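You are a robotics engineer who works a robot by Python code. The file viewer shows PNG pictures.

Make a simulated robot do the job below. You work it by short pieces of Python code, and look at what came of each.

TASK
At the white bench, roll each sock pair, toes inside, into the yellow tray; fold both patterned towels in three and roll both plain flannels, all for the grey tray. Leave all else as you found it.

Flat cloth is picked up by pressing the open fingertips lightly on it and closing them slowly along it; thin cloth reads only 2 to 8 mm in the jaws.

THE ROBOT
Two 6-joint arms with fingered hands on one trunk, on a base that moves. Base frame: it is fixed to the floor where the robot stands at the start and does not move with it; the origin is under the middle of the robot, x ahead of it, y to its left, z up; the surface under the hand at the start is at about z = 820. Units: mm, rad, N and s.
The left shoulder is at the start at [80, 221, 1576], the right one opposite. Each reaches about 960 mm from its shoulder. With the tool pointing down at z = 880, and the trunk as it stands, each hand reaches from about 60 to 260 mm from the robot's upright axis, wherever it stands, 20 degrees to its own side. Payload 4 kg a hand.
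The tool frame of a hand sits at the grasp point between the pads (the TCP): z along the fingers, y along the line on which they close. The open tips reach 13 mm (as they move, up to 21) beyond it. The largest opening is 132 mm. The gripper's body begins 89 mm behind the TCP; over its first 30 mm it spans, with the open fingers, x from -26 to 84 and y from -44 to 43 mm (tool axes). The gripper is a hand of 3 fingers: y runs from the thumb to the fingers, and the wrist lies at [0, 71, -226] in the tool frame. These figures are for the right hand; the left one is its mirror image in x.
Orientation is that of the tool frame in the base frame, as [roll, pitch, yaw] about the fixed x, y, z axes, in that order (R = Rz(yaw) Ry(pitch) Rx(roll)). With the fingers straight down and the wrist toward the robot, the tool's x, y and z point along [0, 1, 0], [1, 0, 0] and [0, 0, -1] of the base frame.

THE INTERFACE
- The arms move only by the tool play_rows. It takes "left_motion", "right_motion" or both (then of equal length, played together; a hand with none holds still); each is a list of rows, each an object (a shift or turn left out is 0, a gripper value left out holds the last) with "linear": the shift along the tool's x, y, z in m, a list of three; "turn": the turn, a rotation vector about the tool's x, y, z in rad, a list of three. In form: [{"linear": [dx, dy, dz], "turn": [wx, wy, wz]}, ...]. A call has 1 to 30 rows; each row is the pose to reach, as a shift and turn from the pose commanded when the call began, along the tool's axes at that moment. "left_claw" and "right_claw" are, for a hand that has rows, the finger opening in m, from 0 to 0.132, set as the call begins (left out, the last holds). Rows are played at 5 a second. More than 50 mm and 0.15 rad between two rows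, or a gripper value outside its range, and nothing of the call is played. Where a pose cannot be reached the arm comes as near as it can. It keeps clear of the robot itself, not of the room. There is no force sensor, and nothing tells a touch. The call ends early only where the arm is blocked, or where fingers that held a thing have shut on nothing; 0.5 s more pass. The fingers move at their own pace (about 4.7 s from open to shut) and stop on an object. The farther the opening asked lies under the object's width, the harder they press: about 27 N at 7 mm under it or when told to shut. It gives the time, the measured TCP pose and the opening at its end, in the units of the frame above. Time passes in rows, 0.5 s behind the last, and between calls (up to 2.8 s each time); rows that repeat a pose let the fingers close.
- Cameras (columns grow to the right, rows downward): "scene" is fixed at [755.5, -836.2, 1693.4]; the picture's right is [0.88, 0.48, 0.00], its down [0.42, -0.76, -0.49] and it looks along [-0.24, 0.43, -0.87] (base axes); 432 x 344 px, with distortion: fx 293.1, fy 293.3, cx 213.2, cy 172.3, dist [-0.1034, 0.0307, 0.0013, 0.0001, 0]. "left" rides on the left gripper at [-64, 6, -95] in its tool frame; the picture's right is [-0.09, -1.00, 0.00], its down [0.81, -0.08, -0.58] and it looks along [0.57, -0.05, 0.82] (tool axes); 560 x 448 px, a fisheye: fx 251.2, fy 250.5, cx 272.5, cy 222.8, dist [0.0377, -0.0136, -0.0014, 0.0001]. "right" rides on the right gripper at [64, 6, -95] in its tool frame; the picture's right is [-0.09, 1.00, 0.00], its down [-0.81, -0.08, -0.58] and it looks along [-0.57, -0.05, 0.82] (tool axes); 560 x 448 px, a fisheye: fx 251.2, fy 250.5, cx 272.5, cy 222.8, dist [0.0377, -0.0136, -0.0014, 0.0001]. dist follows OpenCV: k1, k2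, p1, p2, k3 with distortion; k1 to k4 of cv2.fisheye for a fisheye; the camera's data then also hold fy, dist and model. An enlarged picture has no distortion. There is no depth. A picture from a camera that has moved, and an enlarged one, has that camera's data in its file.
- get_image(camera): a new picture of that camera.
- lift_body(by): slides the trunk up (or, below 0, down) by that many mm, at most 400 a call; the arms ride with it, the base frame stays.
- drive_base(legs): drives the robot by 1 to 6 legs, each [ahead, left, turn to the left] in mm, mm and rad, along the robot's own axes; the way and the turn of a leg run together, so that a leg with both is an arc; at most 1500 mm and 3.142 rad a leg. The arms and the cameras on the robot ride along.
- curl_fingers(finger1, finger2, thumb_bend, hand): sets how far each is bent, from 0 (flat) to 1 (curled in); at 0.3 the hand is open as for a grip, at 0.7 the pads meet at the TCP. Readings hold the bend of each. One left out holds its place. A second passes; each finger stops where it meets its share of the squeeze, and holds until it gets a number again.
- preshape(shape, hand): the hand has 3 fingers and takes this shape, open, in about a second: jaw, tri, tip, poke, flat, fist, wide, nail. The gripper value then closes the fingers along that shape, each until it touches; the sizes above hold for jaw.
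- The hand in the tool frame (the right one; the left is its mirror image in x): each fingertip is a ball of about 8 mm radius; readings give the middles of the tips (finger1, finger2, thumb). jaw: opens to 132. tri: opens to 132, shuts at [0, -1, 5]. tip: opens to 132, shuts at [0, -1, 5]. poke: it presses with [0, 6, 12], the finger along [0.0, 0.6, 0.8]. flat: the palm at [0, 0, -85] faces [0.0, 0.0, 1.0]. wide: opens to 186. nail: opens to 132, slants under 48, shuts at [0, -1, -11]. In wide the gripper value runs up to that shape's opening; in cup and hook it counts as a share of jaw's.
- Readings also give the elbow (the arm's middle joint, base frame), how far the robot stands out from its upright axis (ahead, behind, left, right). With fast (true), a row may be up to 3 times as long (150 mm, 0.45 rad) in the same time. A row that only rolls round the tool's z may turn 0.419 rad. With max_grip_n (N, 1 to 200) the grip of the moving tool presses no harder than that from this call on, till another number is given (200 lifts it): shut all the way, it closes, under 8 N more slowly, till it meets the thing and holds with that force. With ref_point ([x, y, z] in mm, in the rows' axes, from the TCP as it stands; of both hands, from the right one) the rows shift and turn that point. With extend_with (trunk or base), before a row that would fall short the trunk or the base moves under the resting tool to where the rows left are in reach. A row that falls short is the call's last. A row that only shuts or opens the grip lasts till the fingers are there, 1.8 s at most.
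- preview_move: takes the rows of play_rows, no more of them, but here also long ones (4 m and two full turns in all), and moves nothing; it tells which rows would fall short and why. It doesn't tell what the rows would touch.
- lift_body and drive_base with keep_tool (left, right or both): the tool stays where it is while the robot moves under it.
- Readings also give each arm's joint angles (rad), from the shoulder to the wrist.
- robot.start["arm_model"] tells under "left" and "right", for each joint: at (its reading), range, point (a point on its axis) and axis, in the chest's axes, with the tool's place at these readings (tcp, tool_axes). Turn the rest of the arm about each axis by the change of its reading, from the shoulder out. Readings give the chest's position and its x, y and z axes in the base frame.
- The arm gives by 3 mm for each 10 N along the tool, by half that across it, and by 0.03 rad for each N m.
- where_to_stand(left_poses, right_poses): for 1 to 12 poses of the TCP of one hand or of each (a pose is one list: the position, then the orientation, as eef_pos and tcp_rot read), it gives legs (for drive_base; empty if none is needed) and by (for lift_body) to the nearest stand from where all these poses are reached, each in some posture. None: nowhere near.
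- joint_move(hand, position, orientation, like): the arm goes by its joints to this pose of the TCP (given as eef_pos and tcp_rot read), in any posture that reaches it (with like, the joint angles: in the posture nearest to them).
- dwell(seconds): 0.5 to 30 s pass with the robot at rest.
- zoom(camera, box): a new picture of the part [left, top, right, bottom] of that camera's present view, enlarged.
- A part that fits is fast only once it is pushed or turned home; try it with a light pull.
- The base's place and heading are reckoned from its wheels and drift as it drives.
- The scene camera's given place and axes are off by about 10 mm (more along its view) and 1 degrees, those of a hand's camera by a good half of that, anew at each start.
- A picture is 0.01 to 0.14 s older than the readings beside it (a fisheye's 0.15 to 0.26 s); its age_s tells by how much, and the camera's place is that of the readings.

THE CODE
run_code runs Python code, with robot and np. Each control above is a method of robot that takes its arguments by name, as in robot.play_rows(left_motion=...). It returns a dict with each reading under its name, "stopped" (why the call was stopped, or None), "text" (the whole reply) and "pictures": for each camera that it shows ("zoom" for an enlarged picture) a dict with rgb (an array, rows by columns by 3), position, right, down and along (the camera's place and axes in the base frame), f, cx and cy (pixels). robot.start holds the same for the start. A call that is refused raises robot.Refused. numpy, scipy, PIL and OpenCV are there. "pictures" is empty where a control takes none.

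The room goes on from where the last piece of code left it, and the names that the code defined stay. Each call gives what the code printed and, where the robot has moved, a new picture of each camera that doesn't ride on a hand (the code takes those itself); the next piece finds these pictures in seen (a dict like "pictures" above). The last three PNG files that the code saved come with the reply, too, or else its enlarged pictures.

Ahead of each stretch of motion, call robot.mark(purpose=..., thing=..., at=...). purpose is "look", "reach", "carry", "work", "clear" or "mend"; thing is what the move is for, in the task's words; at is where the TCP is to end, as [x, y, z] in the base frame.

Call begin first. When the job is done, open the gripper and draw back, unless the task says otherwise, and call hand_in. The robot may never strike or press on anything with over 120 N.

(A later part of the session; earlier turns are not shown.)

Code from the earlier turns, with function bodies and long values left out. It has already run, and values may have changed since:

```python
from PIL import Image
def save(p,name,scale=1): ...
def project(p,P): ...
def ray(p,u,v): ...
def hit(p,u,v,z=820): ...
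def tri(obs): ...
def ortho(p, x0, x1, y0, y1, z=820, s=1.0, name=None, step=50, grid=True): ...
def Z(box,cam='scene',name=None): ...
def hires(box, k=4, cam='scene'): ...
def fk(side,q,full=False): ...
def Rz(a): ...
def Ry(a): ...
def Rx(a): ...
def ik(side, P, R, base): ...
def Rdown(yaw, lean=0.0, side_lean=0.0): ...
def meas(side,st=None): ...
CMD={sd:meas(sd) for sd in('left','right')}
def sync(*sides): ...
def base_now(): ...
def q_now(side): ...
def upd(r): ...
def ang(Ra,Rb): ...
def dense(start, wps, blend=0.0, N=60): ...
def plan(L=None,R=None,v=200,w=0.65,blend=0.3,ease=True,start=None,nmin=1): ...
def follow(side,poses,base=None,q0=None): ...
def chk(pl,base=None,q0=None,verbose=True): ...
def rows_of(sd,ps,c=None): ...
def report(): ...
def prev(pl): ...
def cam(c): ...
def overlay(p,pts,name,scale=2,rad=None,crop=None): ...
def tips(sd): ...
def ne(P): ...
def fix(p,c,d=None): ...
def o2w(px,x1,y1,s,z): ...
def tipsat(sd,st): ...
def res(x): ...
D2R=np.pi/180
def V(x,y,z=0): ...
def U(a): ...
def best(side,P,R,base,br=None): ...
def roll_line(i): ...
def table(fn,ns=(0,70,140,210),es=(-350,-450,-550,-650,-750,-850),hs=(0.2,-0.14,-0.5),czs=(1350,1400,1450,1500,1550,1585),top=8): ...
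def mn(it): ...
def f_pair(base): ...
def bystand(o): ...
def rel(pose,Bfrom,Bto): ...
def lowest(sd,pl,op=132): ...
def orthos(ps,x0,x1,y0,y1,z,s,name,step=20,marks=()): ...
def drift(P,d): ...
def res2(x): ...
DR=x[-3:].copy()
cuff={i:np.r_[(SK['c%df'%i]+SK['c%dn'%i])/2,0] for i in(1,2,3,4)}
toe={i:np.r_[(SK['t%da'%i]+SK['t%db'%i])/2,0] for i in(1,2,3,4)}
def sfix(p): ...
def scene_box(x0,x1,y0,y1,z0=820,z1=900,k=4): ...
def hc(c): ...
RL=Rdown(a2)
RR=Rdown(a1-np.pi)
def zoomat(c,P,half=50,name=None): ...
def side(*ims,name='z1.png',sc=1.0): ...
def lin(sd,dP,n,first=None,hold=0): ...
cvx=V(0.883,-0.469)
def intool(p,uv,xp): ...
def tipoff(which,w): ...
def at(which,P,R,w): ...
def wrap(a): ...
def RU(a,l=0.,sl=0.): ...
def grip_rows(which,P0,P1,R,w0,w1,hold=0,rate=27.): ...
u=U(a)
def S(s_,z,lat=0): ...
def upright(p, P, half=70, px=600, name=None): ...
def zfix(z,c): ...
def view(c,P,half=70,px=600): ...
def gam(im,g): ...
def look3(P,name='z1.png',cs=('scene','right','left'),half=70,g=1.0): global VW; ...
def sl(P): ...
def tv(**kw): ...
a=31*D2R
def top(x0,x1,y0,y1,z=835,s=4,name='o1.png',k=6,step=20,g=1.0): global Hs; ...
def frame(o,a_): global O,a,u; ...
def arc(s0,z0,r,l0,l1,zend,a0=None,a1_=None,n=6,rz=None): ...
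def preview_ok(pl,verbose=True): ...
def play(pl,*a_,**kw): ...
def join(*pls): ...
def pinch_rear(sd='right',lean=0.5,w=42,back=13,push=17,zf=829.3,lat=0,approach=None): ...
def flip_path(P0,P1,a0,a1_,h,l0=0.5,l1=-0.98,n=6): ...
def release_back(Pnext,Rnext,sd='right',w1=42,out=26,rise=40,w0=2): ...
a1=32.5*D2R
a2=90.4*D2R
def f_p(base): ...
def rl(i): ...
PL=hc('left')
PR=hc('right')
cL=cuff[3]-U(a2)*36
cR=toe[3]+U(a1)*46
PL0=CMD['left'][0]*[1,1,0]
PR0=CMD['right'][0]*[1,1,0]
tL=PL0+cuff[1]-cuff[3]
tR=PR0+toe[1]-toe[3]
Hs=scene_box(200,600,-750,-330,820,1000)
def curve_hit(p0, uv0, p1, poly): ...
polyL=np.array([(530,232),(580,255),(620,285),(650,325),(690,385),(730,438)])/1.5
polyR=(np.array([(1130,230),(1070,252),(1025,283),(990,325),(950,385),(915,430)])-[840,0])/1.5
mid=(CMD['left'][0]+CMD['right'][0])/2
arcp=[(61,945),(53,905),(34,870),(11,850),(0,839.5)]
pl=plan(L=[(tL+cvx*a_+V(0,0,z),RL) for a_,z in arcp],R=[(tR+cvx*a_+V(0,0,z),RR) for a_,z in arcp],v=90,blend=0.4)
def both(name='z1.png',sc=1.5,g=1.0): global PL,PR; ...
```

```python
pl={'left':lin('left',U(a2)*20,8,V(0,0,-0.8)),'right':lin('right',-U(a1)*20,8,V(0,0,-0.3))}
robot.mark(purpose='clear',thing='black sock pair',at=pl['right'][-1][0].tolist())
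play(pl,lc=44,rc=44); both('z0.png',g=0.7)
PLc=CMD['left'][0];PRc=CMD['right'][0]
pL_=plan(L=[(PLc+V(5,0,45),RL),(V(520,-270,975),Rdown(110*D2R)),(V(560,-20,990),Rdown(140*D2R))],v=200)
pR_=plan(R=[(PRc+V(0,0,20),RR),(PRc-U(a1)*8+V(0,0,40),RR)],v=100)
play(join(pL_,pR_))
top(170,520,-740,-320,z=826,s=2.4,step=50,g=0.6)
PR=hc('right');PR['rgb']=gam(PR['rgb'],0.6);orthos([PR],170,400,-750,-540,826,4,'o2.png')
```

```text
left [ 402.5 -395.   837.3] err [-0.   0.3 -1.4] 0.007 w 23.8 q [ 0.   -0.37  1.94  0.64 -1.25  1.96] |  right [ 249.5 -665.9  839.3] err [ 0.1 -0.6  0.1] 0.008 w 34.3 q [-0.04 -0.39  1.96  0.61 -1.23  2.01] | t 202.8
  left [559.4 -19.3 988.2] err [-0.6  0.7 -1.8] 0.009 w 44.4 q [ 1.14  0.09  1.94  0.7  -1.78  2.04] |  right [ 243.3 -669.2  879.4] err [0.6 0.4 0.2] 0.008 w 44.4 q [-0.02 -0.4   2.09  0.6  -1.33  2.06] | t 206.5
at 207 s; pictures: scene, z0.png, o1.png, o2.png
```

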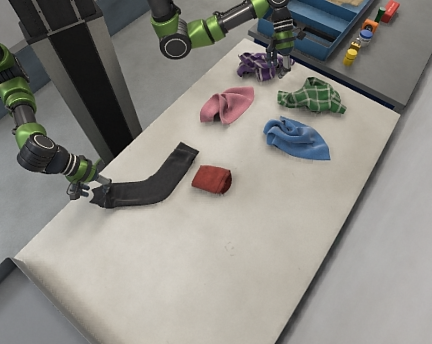

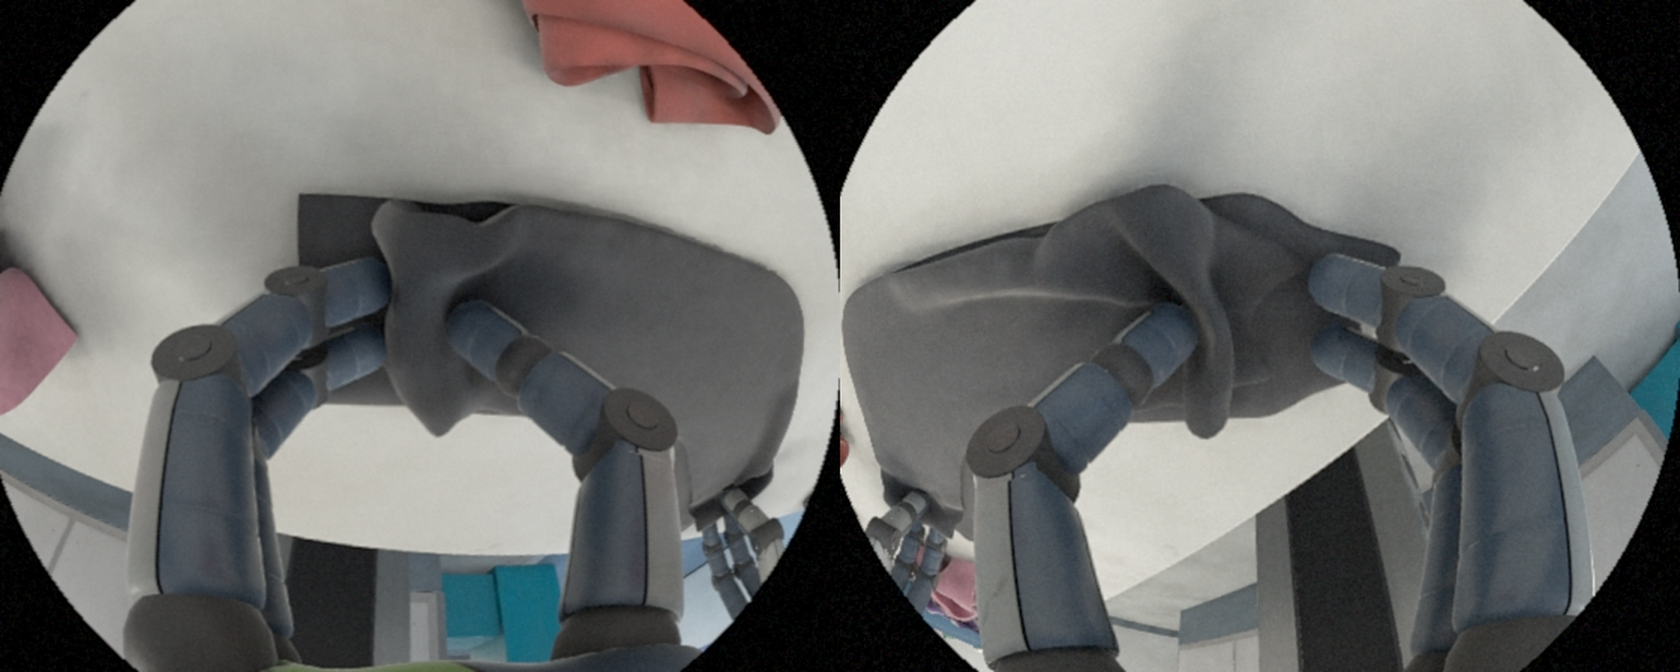

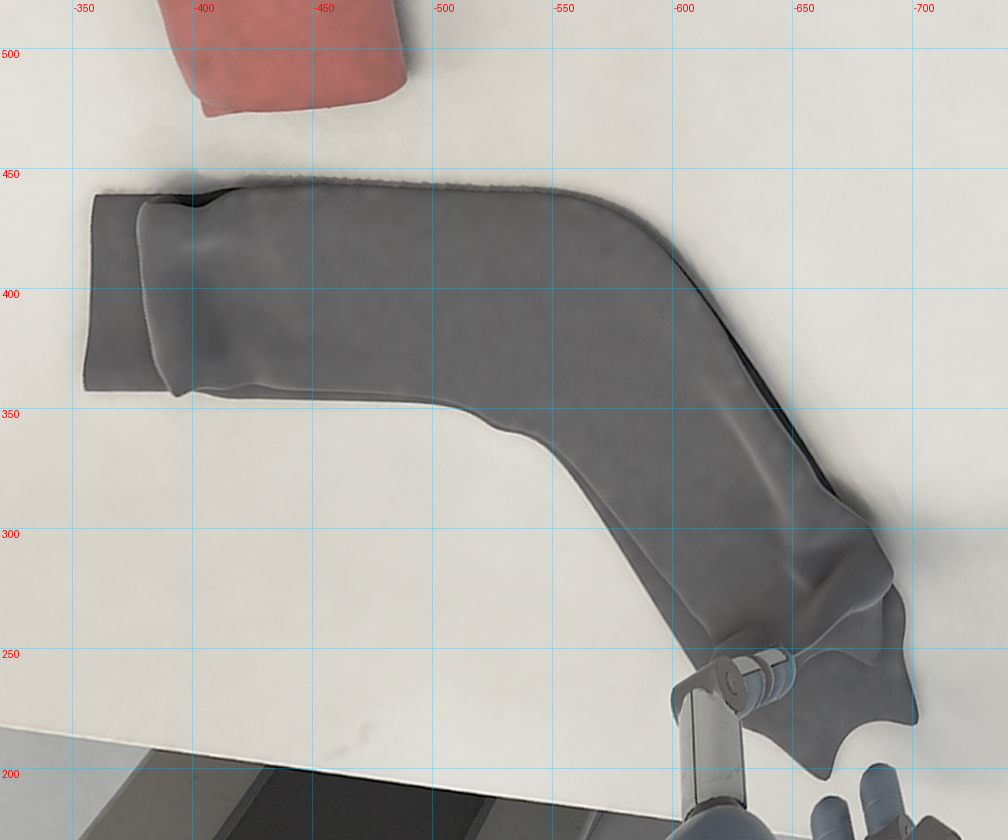

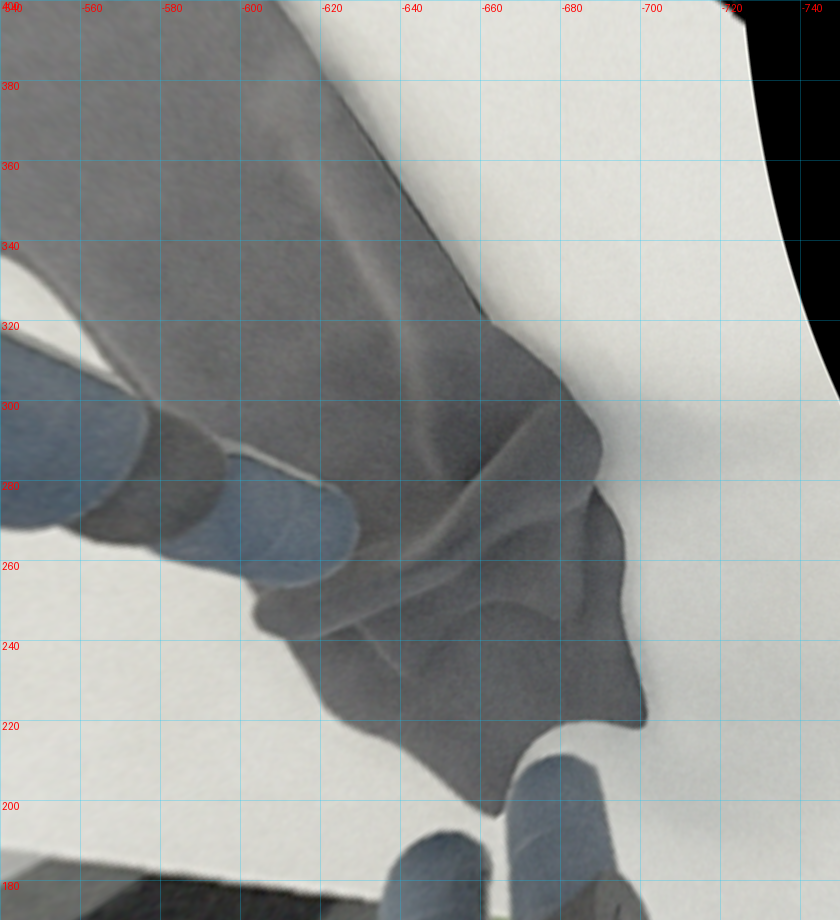

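```python
sync()
frame((207.5,-682.5),33*D2R)
R_=RU(a,0.06); w=28
T0=S(55,832.6)
pl=plan(R=[at('t',T0+V(0,0,14)-u*6,R_,w),at('t',T0,R_,w)],v=80,nmin=5)
robot.mark(purpose='work',thing='roll the black socks from the toes',at=pl['right'][-1][0].tolist())
play(pl,rc=w); print([sl(t) for t in tips('right')])
play({'right':grip_rows('t',T0,T0-u*3,R_,w,0,hold=1)},rc=0)
look3(S(55,835),'z0.png',g=0.6)
pl=plan(R=[at('t',S(54,856),RU(a,-0.3),0),at('t',S(72,866),RU(a,-0.7),0),at('t',S(96,850),RU(a,-1.0),0)],v=100,w=0.6,blend=0.4); chk(pl); play(pl)
look3(S(80,840),g=0.6)
```

```text
left [559.3 -19.1 987.9] err [-0.1  0.2 -0.3] 0.002 w 44.4 q [ 1.14  0.09  1.94  0.7  -1.78  2.04] |  right [ 234.6 -665.4  837. ] err [ 0.  -0.5  1.3] 0.002 w 26.6 q [ 0.05 -0.43  1.97  0.71 -1.24  1.88] | t 208.2
[array([ 11., -13., 831.]), array([ 10.,  12., 830.]), array([ 54.,  -1., 834.])]
  left [559.5 -19.1 987.7] err [ 0.1  0.2 -0.5] 0.002 w 44.4 q [ 1.14  0.09  1.94  0.7  -1.78  2.04] |  right [ 243.9 -659.6  837.6] err [ 0.1 -0.7  1. ] 0.003 w 0.0 q [ 0.01 -0.42  1.96  0.7  -1.22  1.92] | t 210.1
right rows 12 min margin 0.23 at 11 [-0.6   0.17  1.33 -0.14 -1.77  2.66] end [-0.6   0.17  1.33 -0.14 -1.77  2.66] max dq 0.14 elbow zmin 1088
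  left [559.5 -19.1 987.7] err [ 0.1  0.2 -0.5] 0.002 w 44.4 q [ 1.14  0.09  1.94  0.7  -1.78  2.04] |  right [ 286.9 -630.8  860.4] err [-0.4 -0.1  0.8] 0.008 w 0.0 q [-0.61  0.16  1.35 -0.13 -1.78  2.67] | t 213.2
at 213 s; pictures: scene, z0.png, z1.png
```

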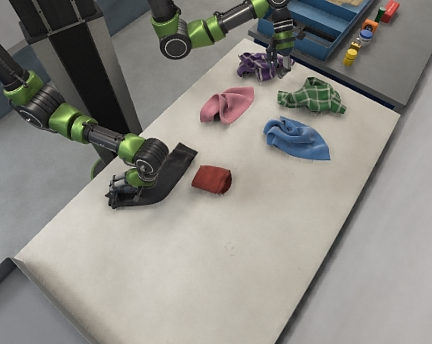

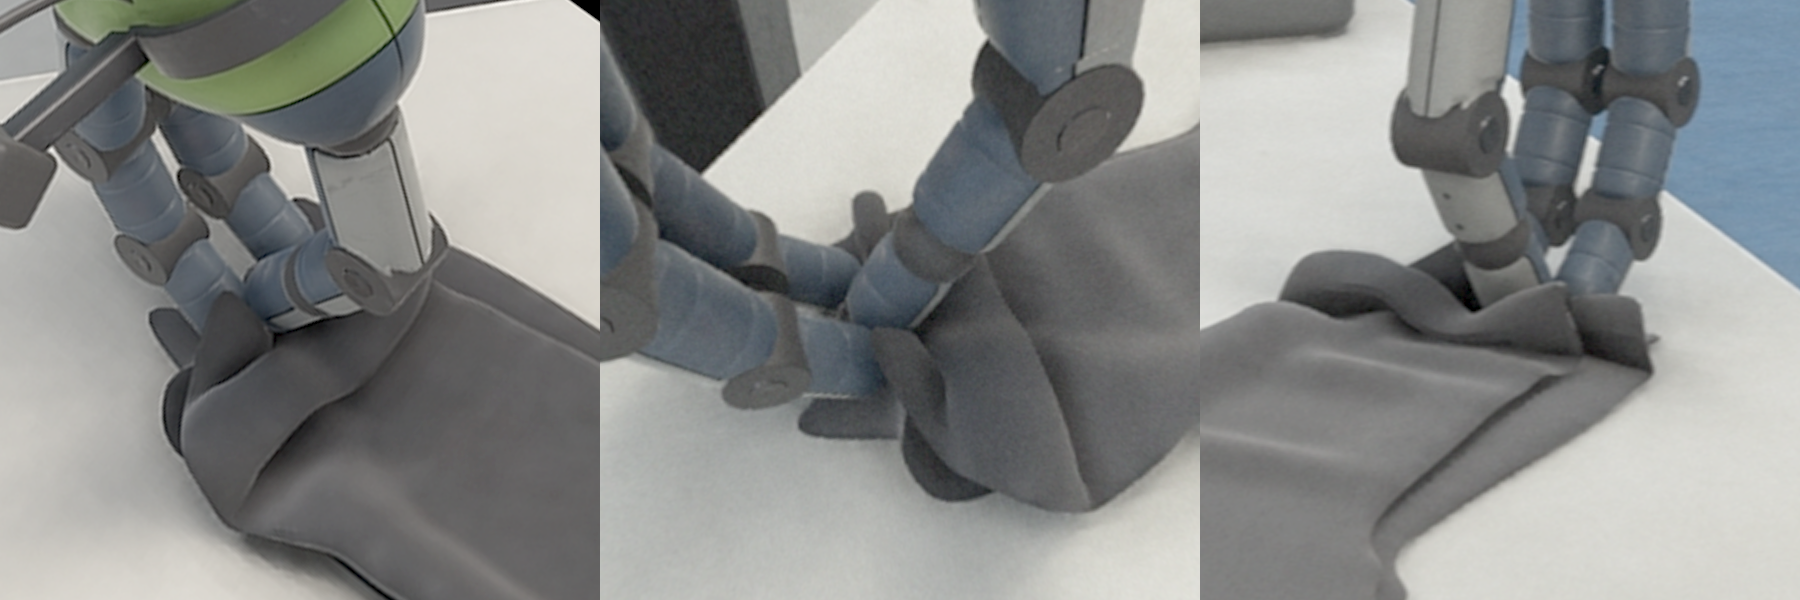

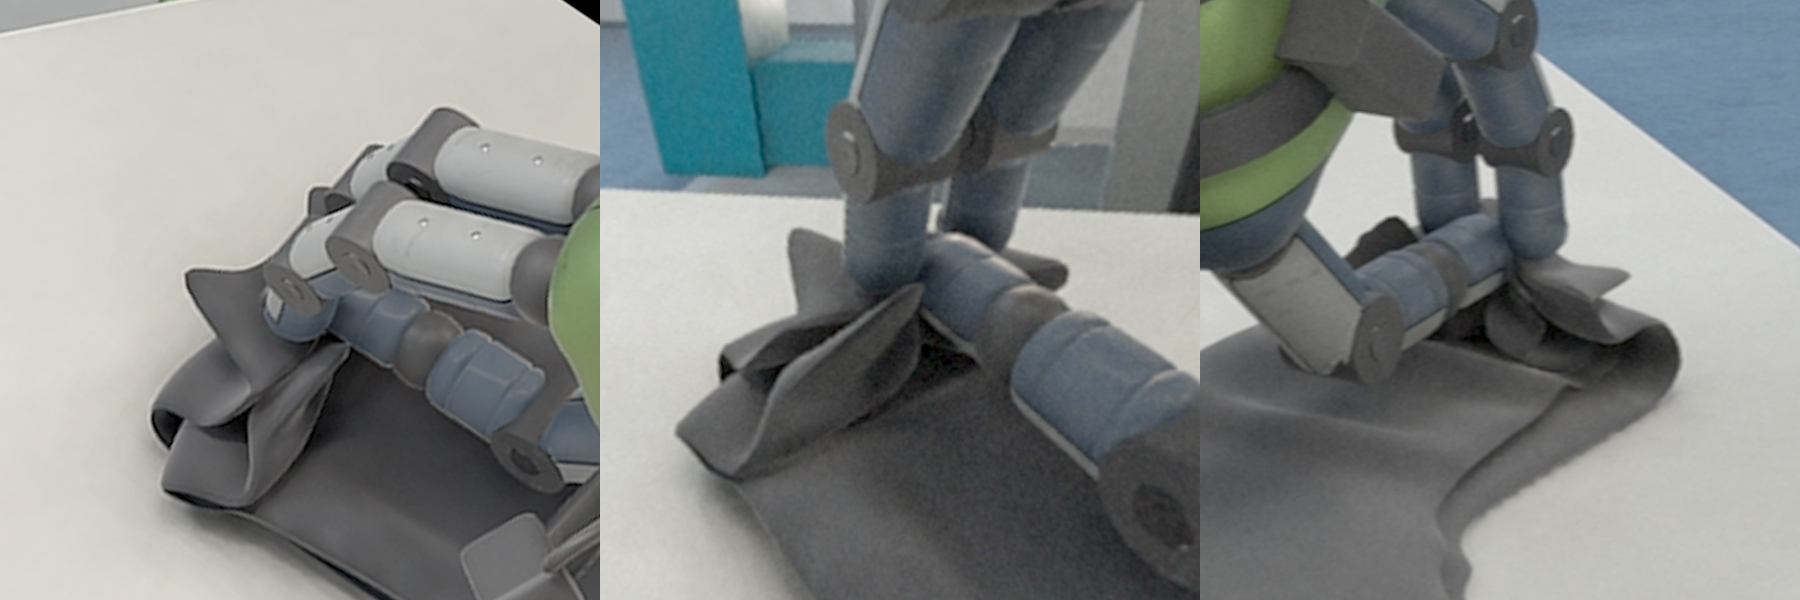

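```python
play(plan(R=[at('t',S(110,844),RU(a,-1.0),0)],v=60),quiet=True)
Pn,Rn=at('f',S(52,878),RU(a,0.45),42)
pl=release_back(Pn,Rn,w1=42,out=22); chk(pl)
play(pl,rc=42)
look3(S(95,840),g=0.6); top(210,430,-720,-500,z=838,g=0.55)
```

```text
right rows 16 min margin 0.22 at 4 [-0.6   0.15  1.48 -0.08 -1.79  2.66] end [ 0.21 -0.47  2.02  1.14 -1.3   1.67] max dq 0.20 elbow zmin 1088
  left [559.5 -19.2 987.8] err [ 0.1  0.1 -0.4] 0.002 w 44.4 q [ 1.14  0.09  1.94  0.7  -1.78  2.04] |  right [ 271.6 -641.7  895.8] err [ 0.4 -0.6  0.7] 0.005 w 42.2 q [ 0.2  -0.47  2.02  1.14 -1.3   1.67] | t 217.9
at 218 s; pictures: scene, z1.png, o1.png
```

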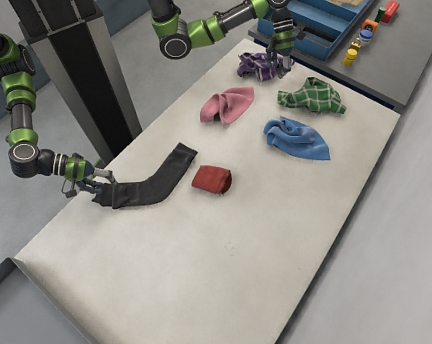

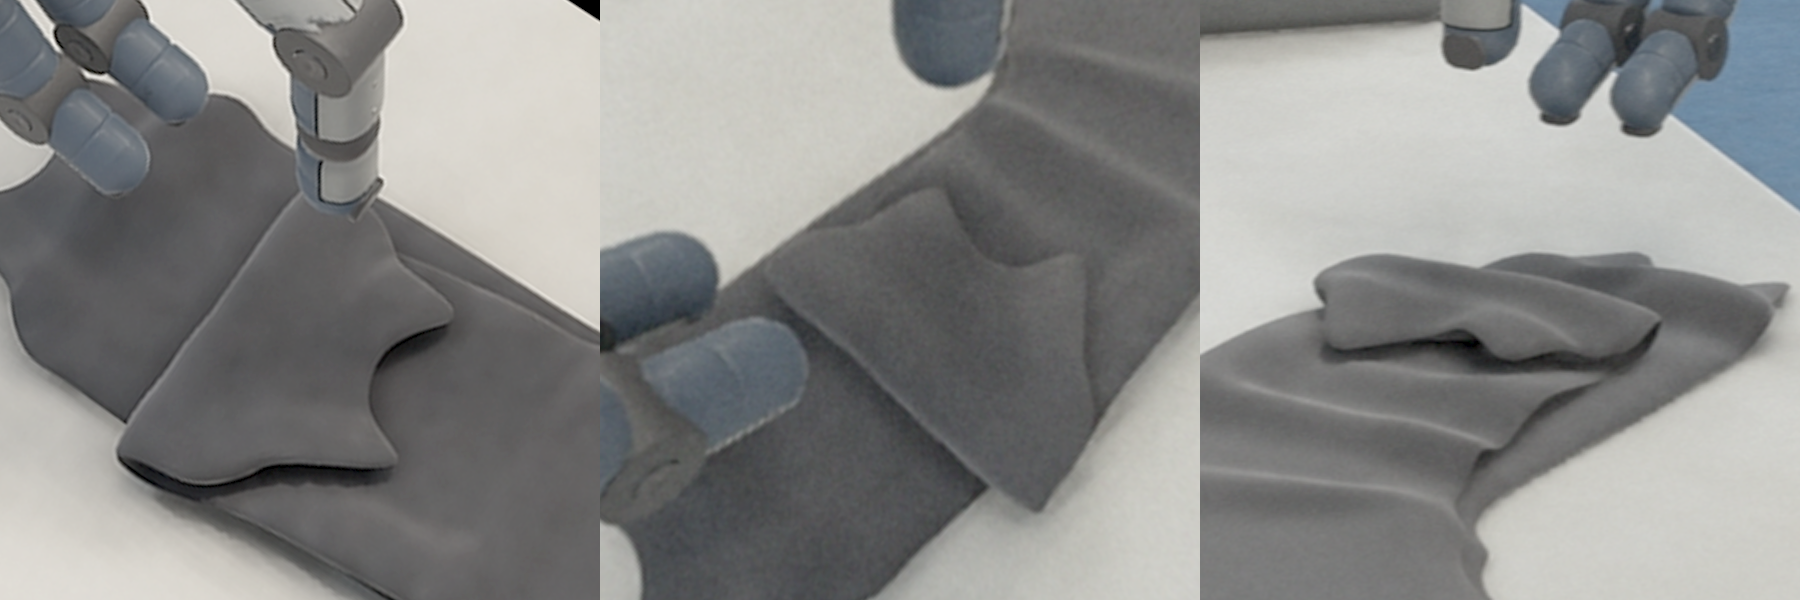

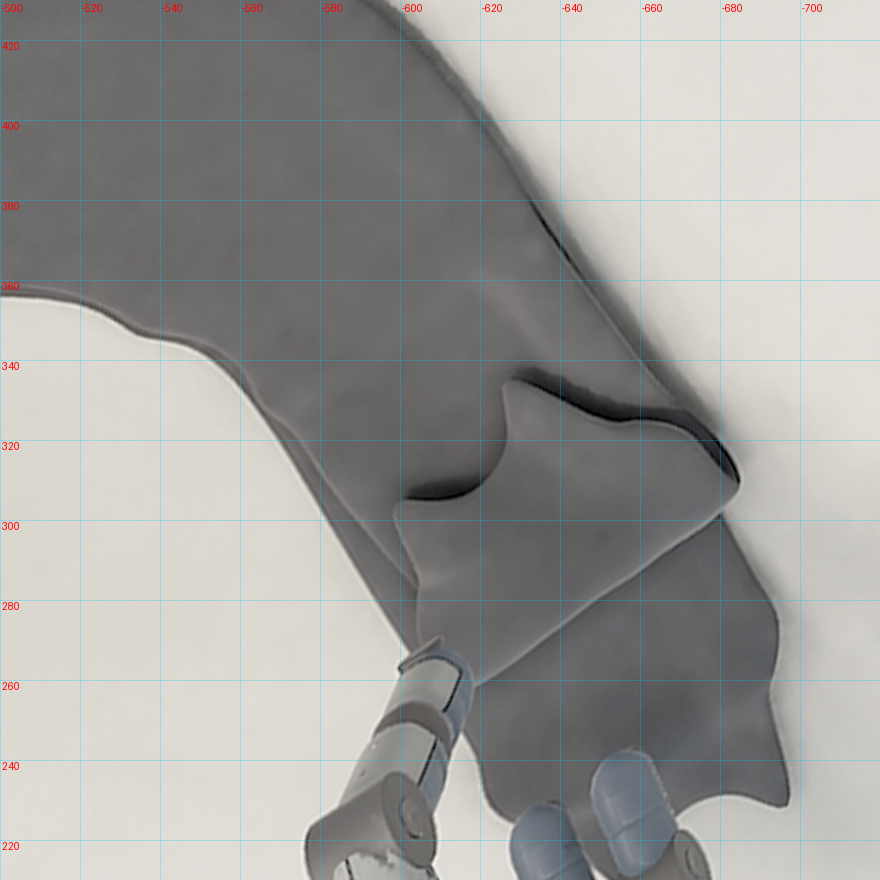

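```python
frame((216.5,-677),33*D2R)
R_=RU(a,0.0); w=28
T0=S(58,829.5)
pl=plan(R=[at('t',T0+V(0,0,22)-u*8,R_,w),at('t',T0,R_,w)],v=110,nmin=5)
robot.mark(purpose='mend',thing='fold the lower black toe in',at=pl['right'][-1][0].tolist())
play(pl,rc=w); print([sl(t) for t in tips('right')])
play({'right':grip_rows('t',T0,T0-u*8,R_,w,0,hold=1)},rc=0)
look3(S(55,835),'z0.png',g=0.6)
pl=plan(R=[at('t',S(52,858),RU(a,-0.3),0),at('t',S(80,872),RU(a,-0.7),0),at('t',S(120,853),RU(a,-1.0),0)],v=100,w=0.6,blend=0.4); chk(pl); play(pl)
look3(S(100,840),g=0.6)
```

```text
left [559.3 -19.  987.9] err [-0.1  0.3 -0.3] 0.002 w 44.4 q [ 1.14  0.09  1.94  0.7  -1.78  2.04] |  right [ 246.1 -658.   835.9] err [-0.2 -0.3  1.9] 0.006 w 27.6 q [-0.05 -0.4   1.95  0.63 -1.22  2.  ] | t 219.7
[array([ 13., -13., 830.]), array([ 14.,  12., 831.]), array([ 56.,   0., 832.])]
  left [559.2 -19.2 987.8] err [-0.2  0.1 -0.4] 0.002 w 44.4 q [ 1.14  0.09  1.94  0.7  -1.78  2.04] |  right [ 251.  -654.7  836.6] err [-0.3 -0.3  2.6] 0.006 w 0.0 q [-0.07 -0.39  1.95  0.62 -1.21  2.02] | t 221.7
right rows 11 min margin 0.25 at 9 [-0.63  0.24  1.26 -0.12 -1.75  2.69] end [-0.63  0.27  1.21 -0.13 -1.75  2.7 ] max dq 0.18 elbow zmin 1088
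  left [559.4 -19.2 987.7] err [ 0.   0.1 -0.5] 0.003 w 44.4 q [ 1.14  0.09  1.94  0.7  -1.78  2.04] |  right [ 316.  -612.2  863.8] err [-0.5 -0.1  1.2] 0.003 w 0.0 q [-0.64  0.25  1.24 -0.12 -1.76  2.71] | t 224.8
at 225 s; pictures: scene, z0.png, z1.png
```

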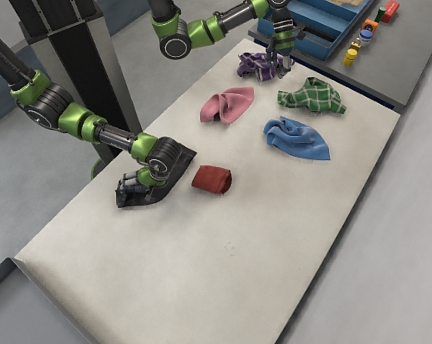

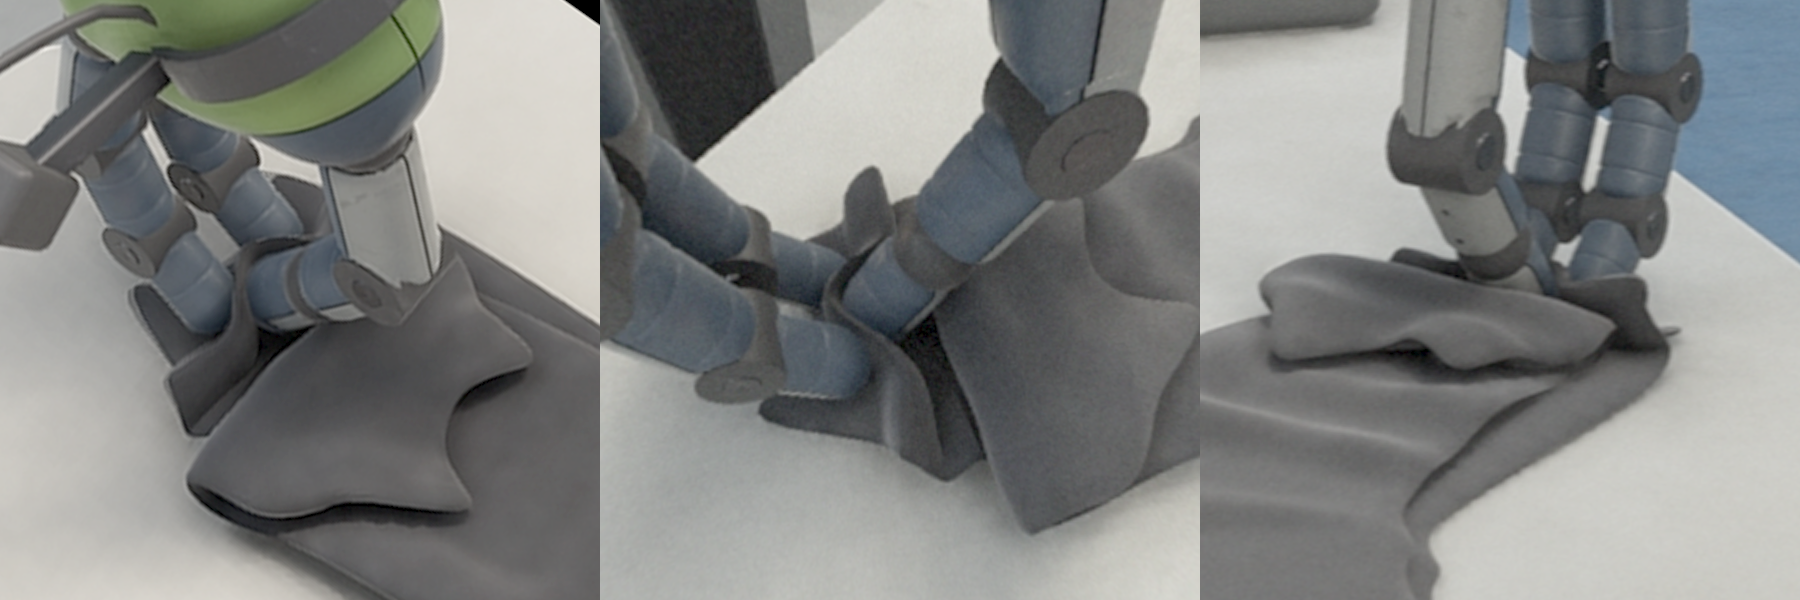

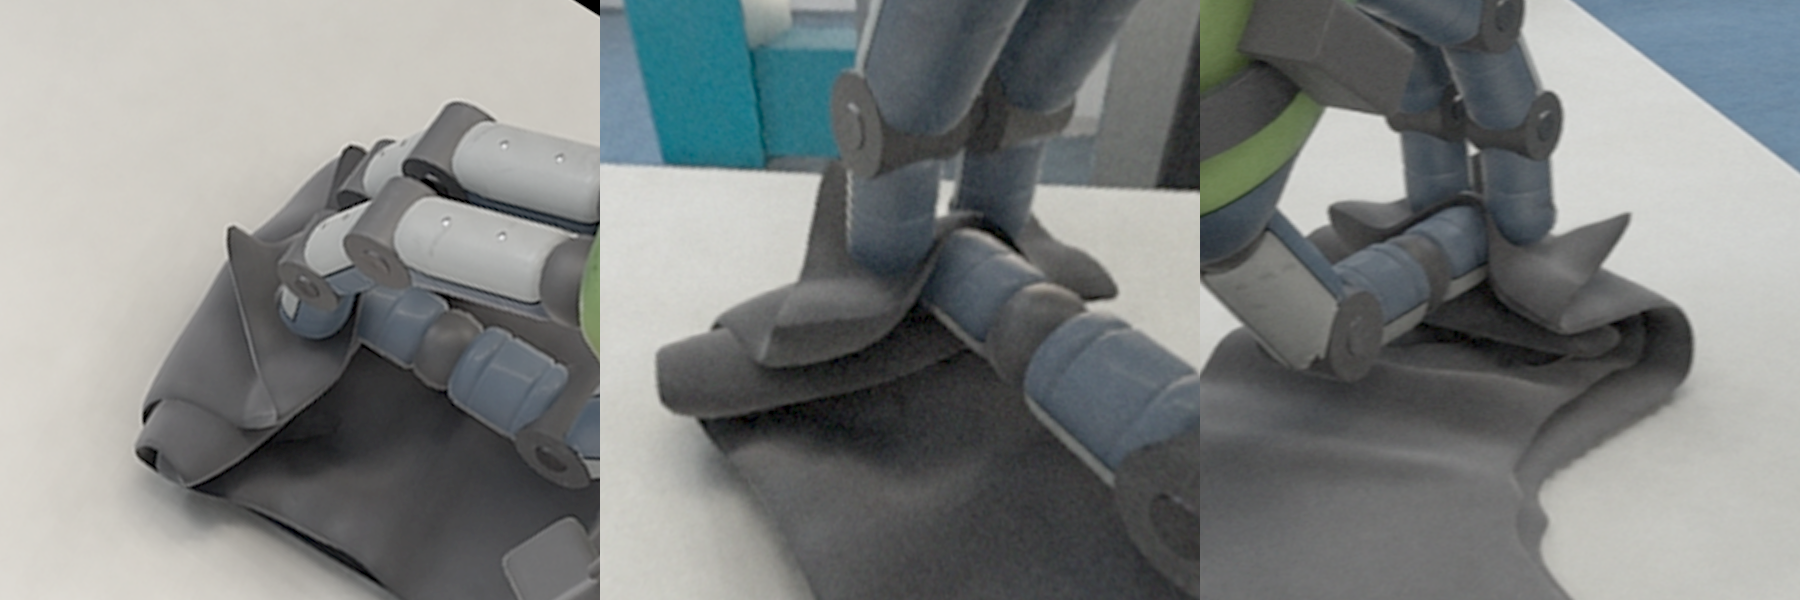

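```python
Rf=RU(a,-1.0)
play(plan(R=[at('t',S(128,845),Rf,0)],v=60),quiet=True)
W=[at('t',S(128,845),Rf,6),at('t',S(128,844),Rf,11),at('t',S(128,844),Rf,14)]+[at('t',S(128+8*i,844),Rf,14) for i in range(1,5)]
play({'right':W},rc=14)
Pn,Rn=at('f',S(60,878),RU(a,0.45),42)
pl=release_back(Pn,Rn,w1=42,out=8,w0=14); chk(pl)
play(pl,rc=42)
look3(S(110,840),g=0.6); top(230,450,-700,-480,z=838,g=0.55)
```

```text
left [559.9 -19.  987.5] err [ 0.5  0.3 -0.7] 0.003 w 44.4 q [ 1.14  0.09  1.94  0.7  -1.78  2.04] |  right [ 346.7 -592.1  860.2] err [-0.1  0.3  0.7] 0.004 w 13.4 q [-0.67  0.36  1.07 -0.11 -1.71  2.74] | t 227.7
right rows 16 min margin 0.24 at 4 [-0.63  0.23  1.42 -0.05 -1.77  2.69] end [ 0.13 -0.45  2.01  1.12 -1.23  1.72] max dq 0.21 elbow zmin 1088
  left [559.5 -19.2 987.8] err [ 0.1  0.1 -0.4] 0.002 w 44.4 q [ 1.14  0.09  1.94  0.7  -1.78  2.04] |  right [ 287.2 -631.8  895.6] err [ 0.3 -0.5  0.5] 0.007 w 40.6 q [ 0.12 -0.45  2.01  1.13 -1.22  1.71] | t 231.4
at 231 s; pictures: scene, z1.png, o1.png
```

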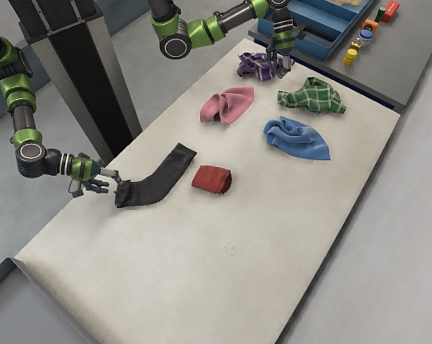

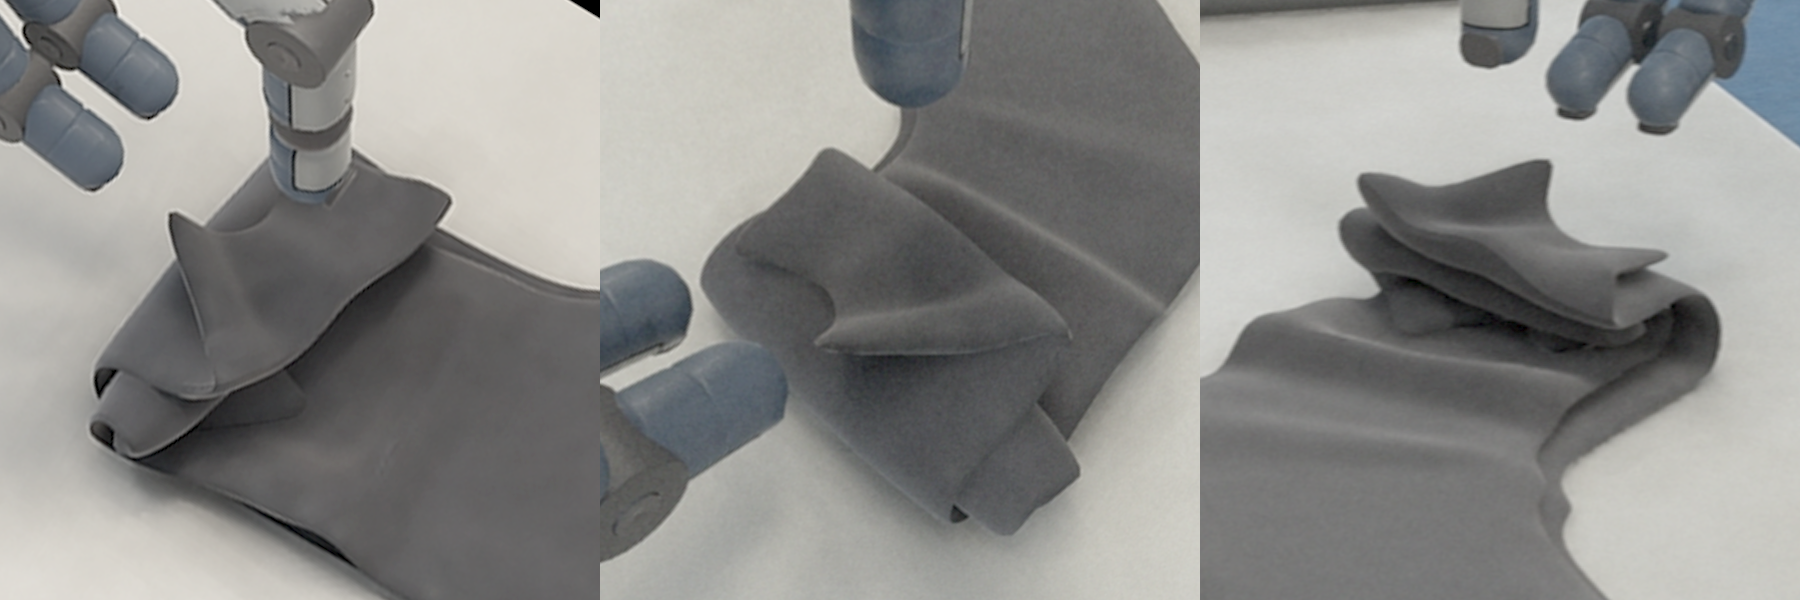

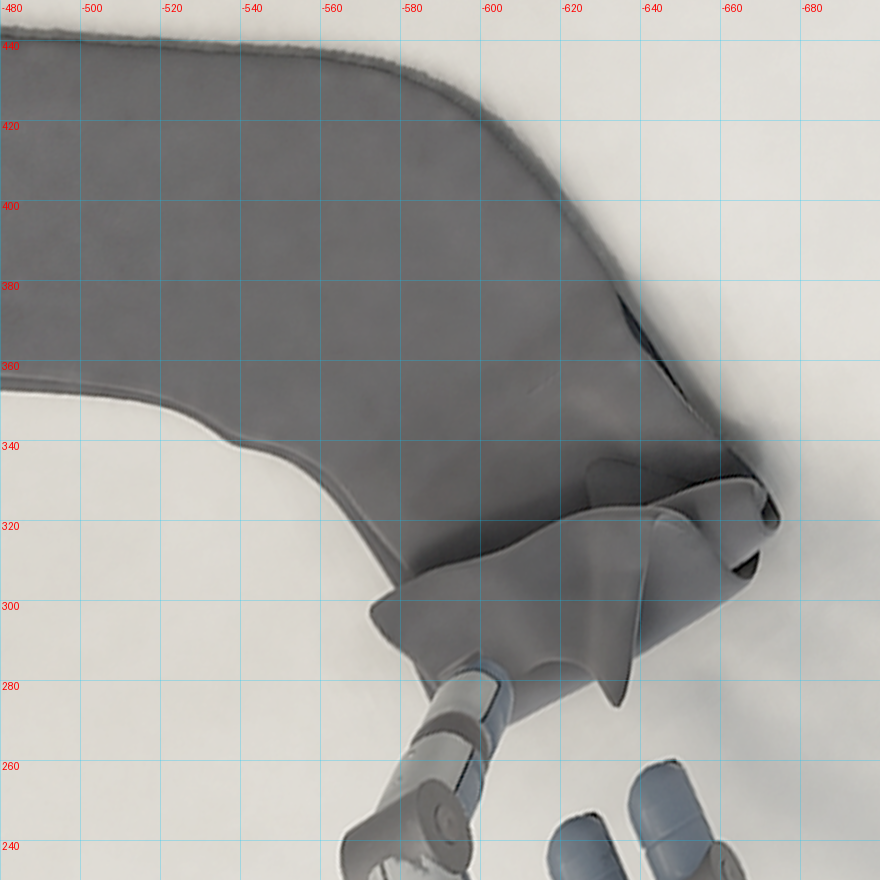

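```python
frame((284,-633),30*D2R)
robot.mark(purpose='work',thing='roll the black socks from the toes',at=S(66,855).tolist())
pinch_rear(w=44,back=13,push=11)
look3(S(25,840),'z0.png',g=0.6)
P0=CMD['right'][0]+CMD['right'][1]@tipoff('c',0); P1=S(70,852)
W=flip_path(P0,P1,a,35*D2R,25,l1=-1.0)
pl=plan(R=W,v=110,w=0.65,blend=0.4); chk(pl); play(pl)
look3(S(55,842),g=0.6)
```

```text
left [559.5 -19.  987.7] err [ 0.1  0.3 -0.5] 0.002 w 44.4 q [ 1.14  0.09  1.94  0.7  -1.78  2.04] |  right [ 286.  -631.7  839.2] err [-0.3 -0.   1.2] 0.006 w 0.0 q [ 0.14 -0.44  1.81  1.26 -1.12  1.52] | t 235.1
right rows 15 min margin 0.29 at 12 [-0.65  0.31  1.17 -0.11 -1.72  2.69] end [-0.67  0.37  1.03 -0.13 -1.68  2.71] max dq 0.19 elbow zmin 1088
  left [559.6 -19.1 987.6] err [ 0.2  0.2 -0.6] 0.002 w 44.4 q [ 1.14  0.09  1.94  0.7  -1.78  2.04] |  right [ 347.1 -595.6  855.7] err [-1. -0.  1.] 0.004 w 0.0 q [-0.67  0.36  1.06 -0.12 -1.69  2.71] | t 239.4
at 241 s; pictures: scene, z0.png, z1.png
```

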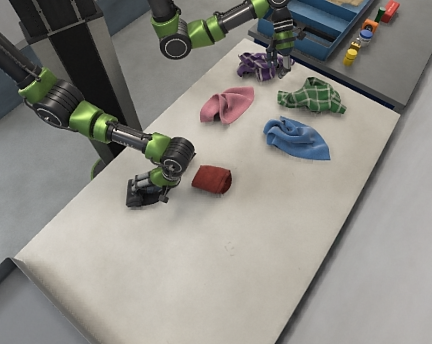

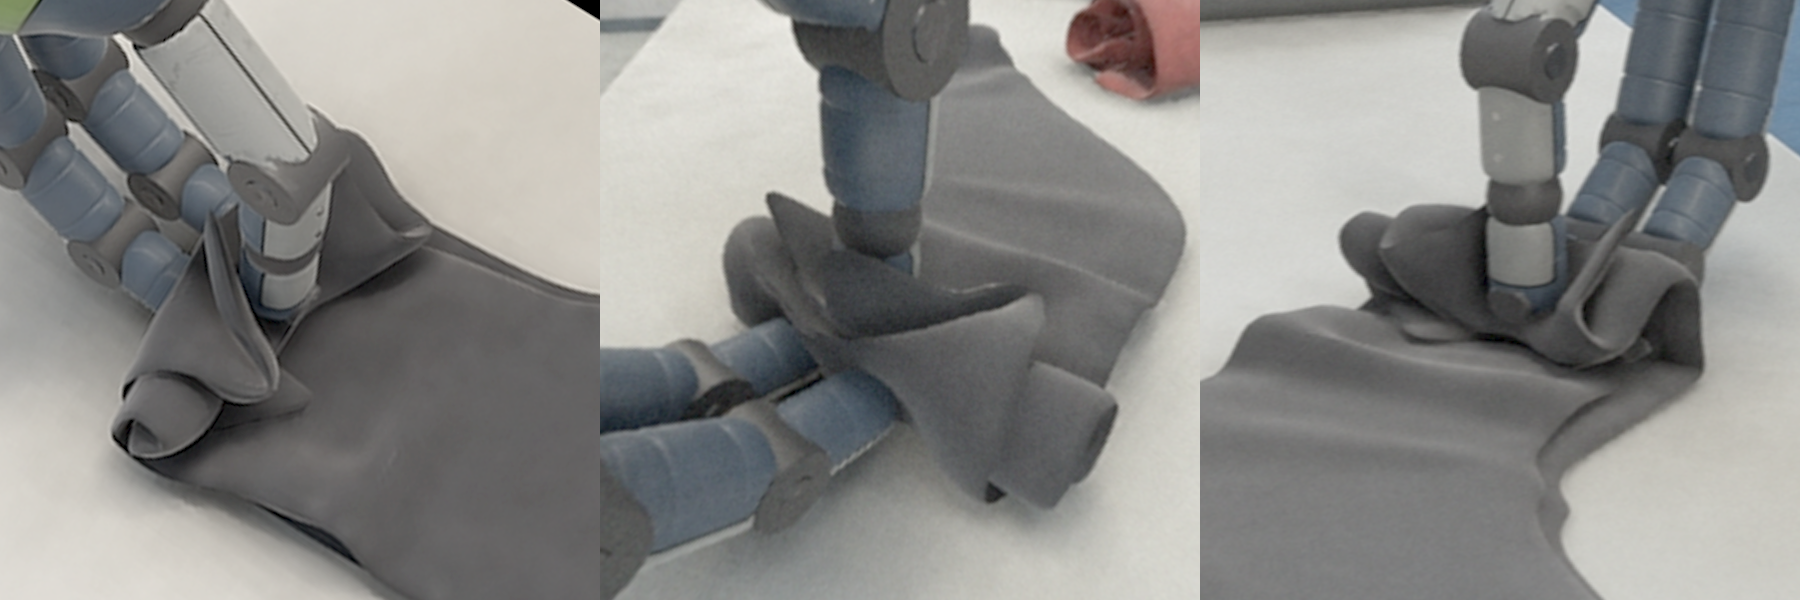

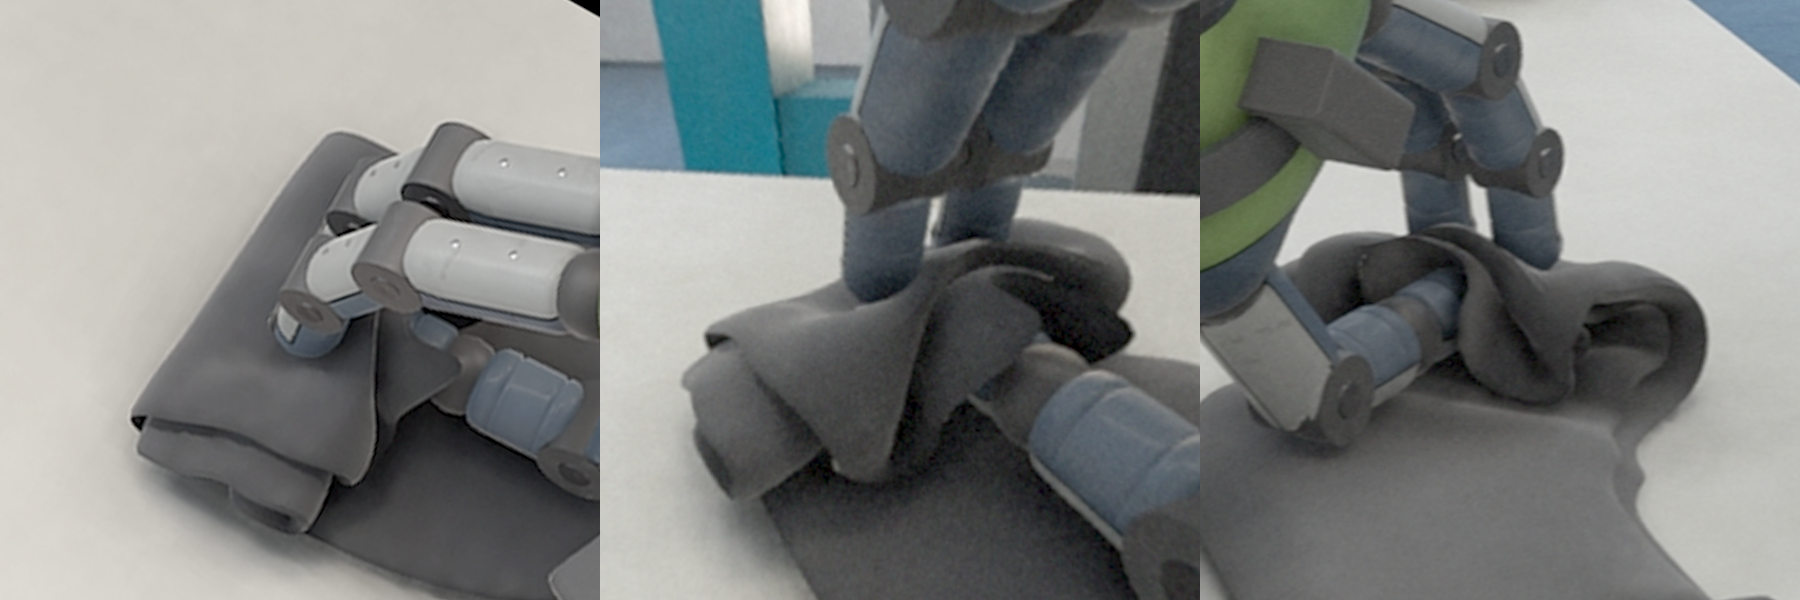

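```python
Pn,Rn=at('f',S(18,878),RU(a+0.1,0.45),42)
pl=release_back(Pn,Rn,w1=42,out=30); chk(pl)
play(pl,rc=42)
look3(S(60,840),g=0.6); top(260,480,-680,-460,z=840,g=0.55)
```

```text
right rows 16 min margin 0.27 at 5 [-0.64  0.25  1.44 -0.03 -1.74  2.67] end [-0.01 -0.39  1.97  1.1  -1.15  1.78] max dq 0.23 elbow zmin 1088
  left [559.6 -19.2 987.8] err [ 0.2  0.1 -0.4] 0.002 w 44.4 q [ 1.14  0.09  1.94  0.7  -1.78  2.04] |  right [ 318.9 -610.8  895.6] err [-0.1 -0.8  0.5] 0.007 w 42.0 q [-0.02 -0.39  1.97  1.11 -1.15  1.78] | t 244.4
at 244 s; pictures: scene, z1.png, o1.png
```

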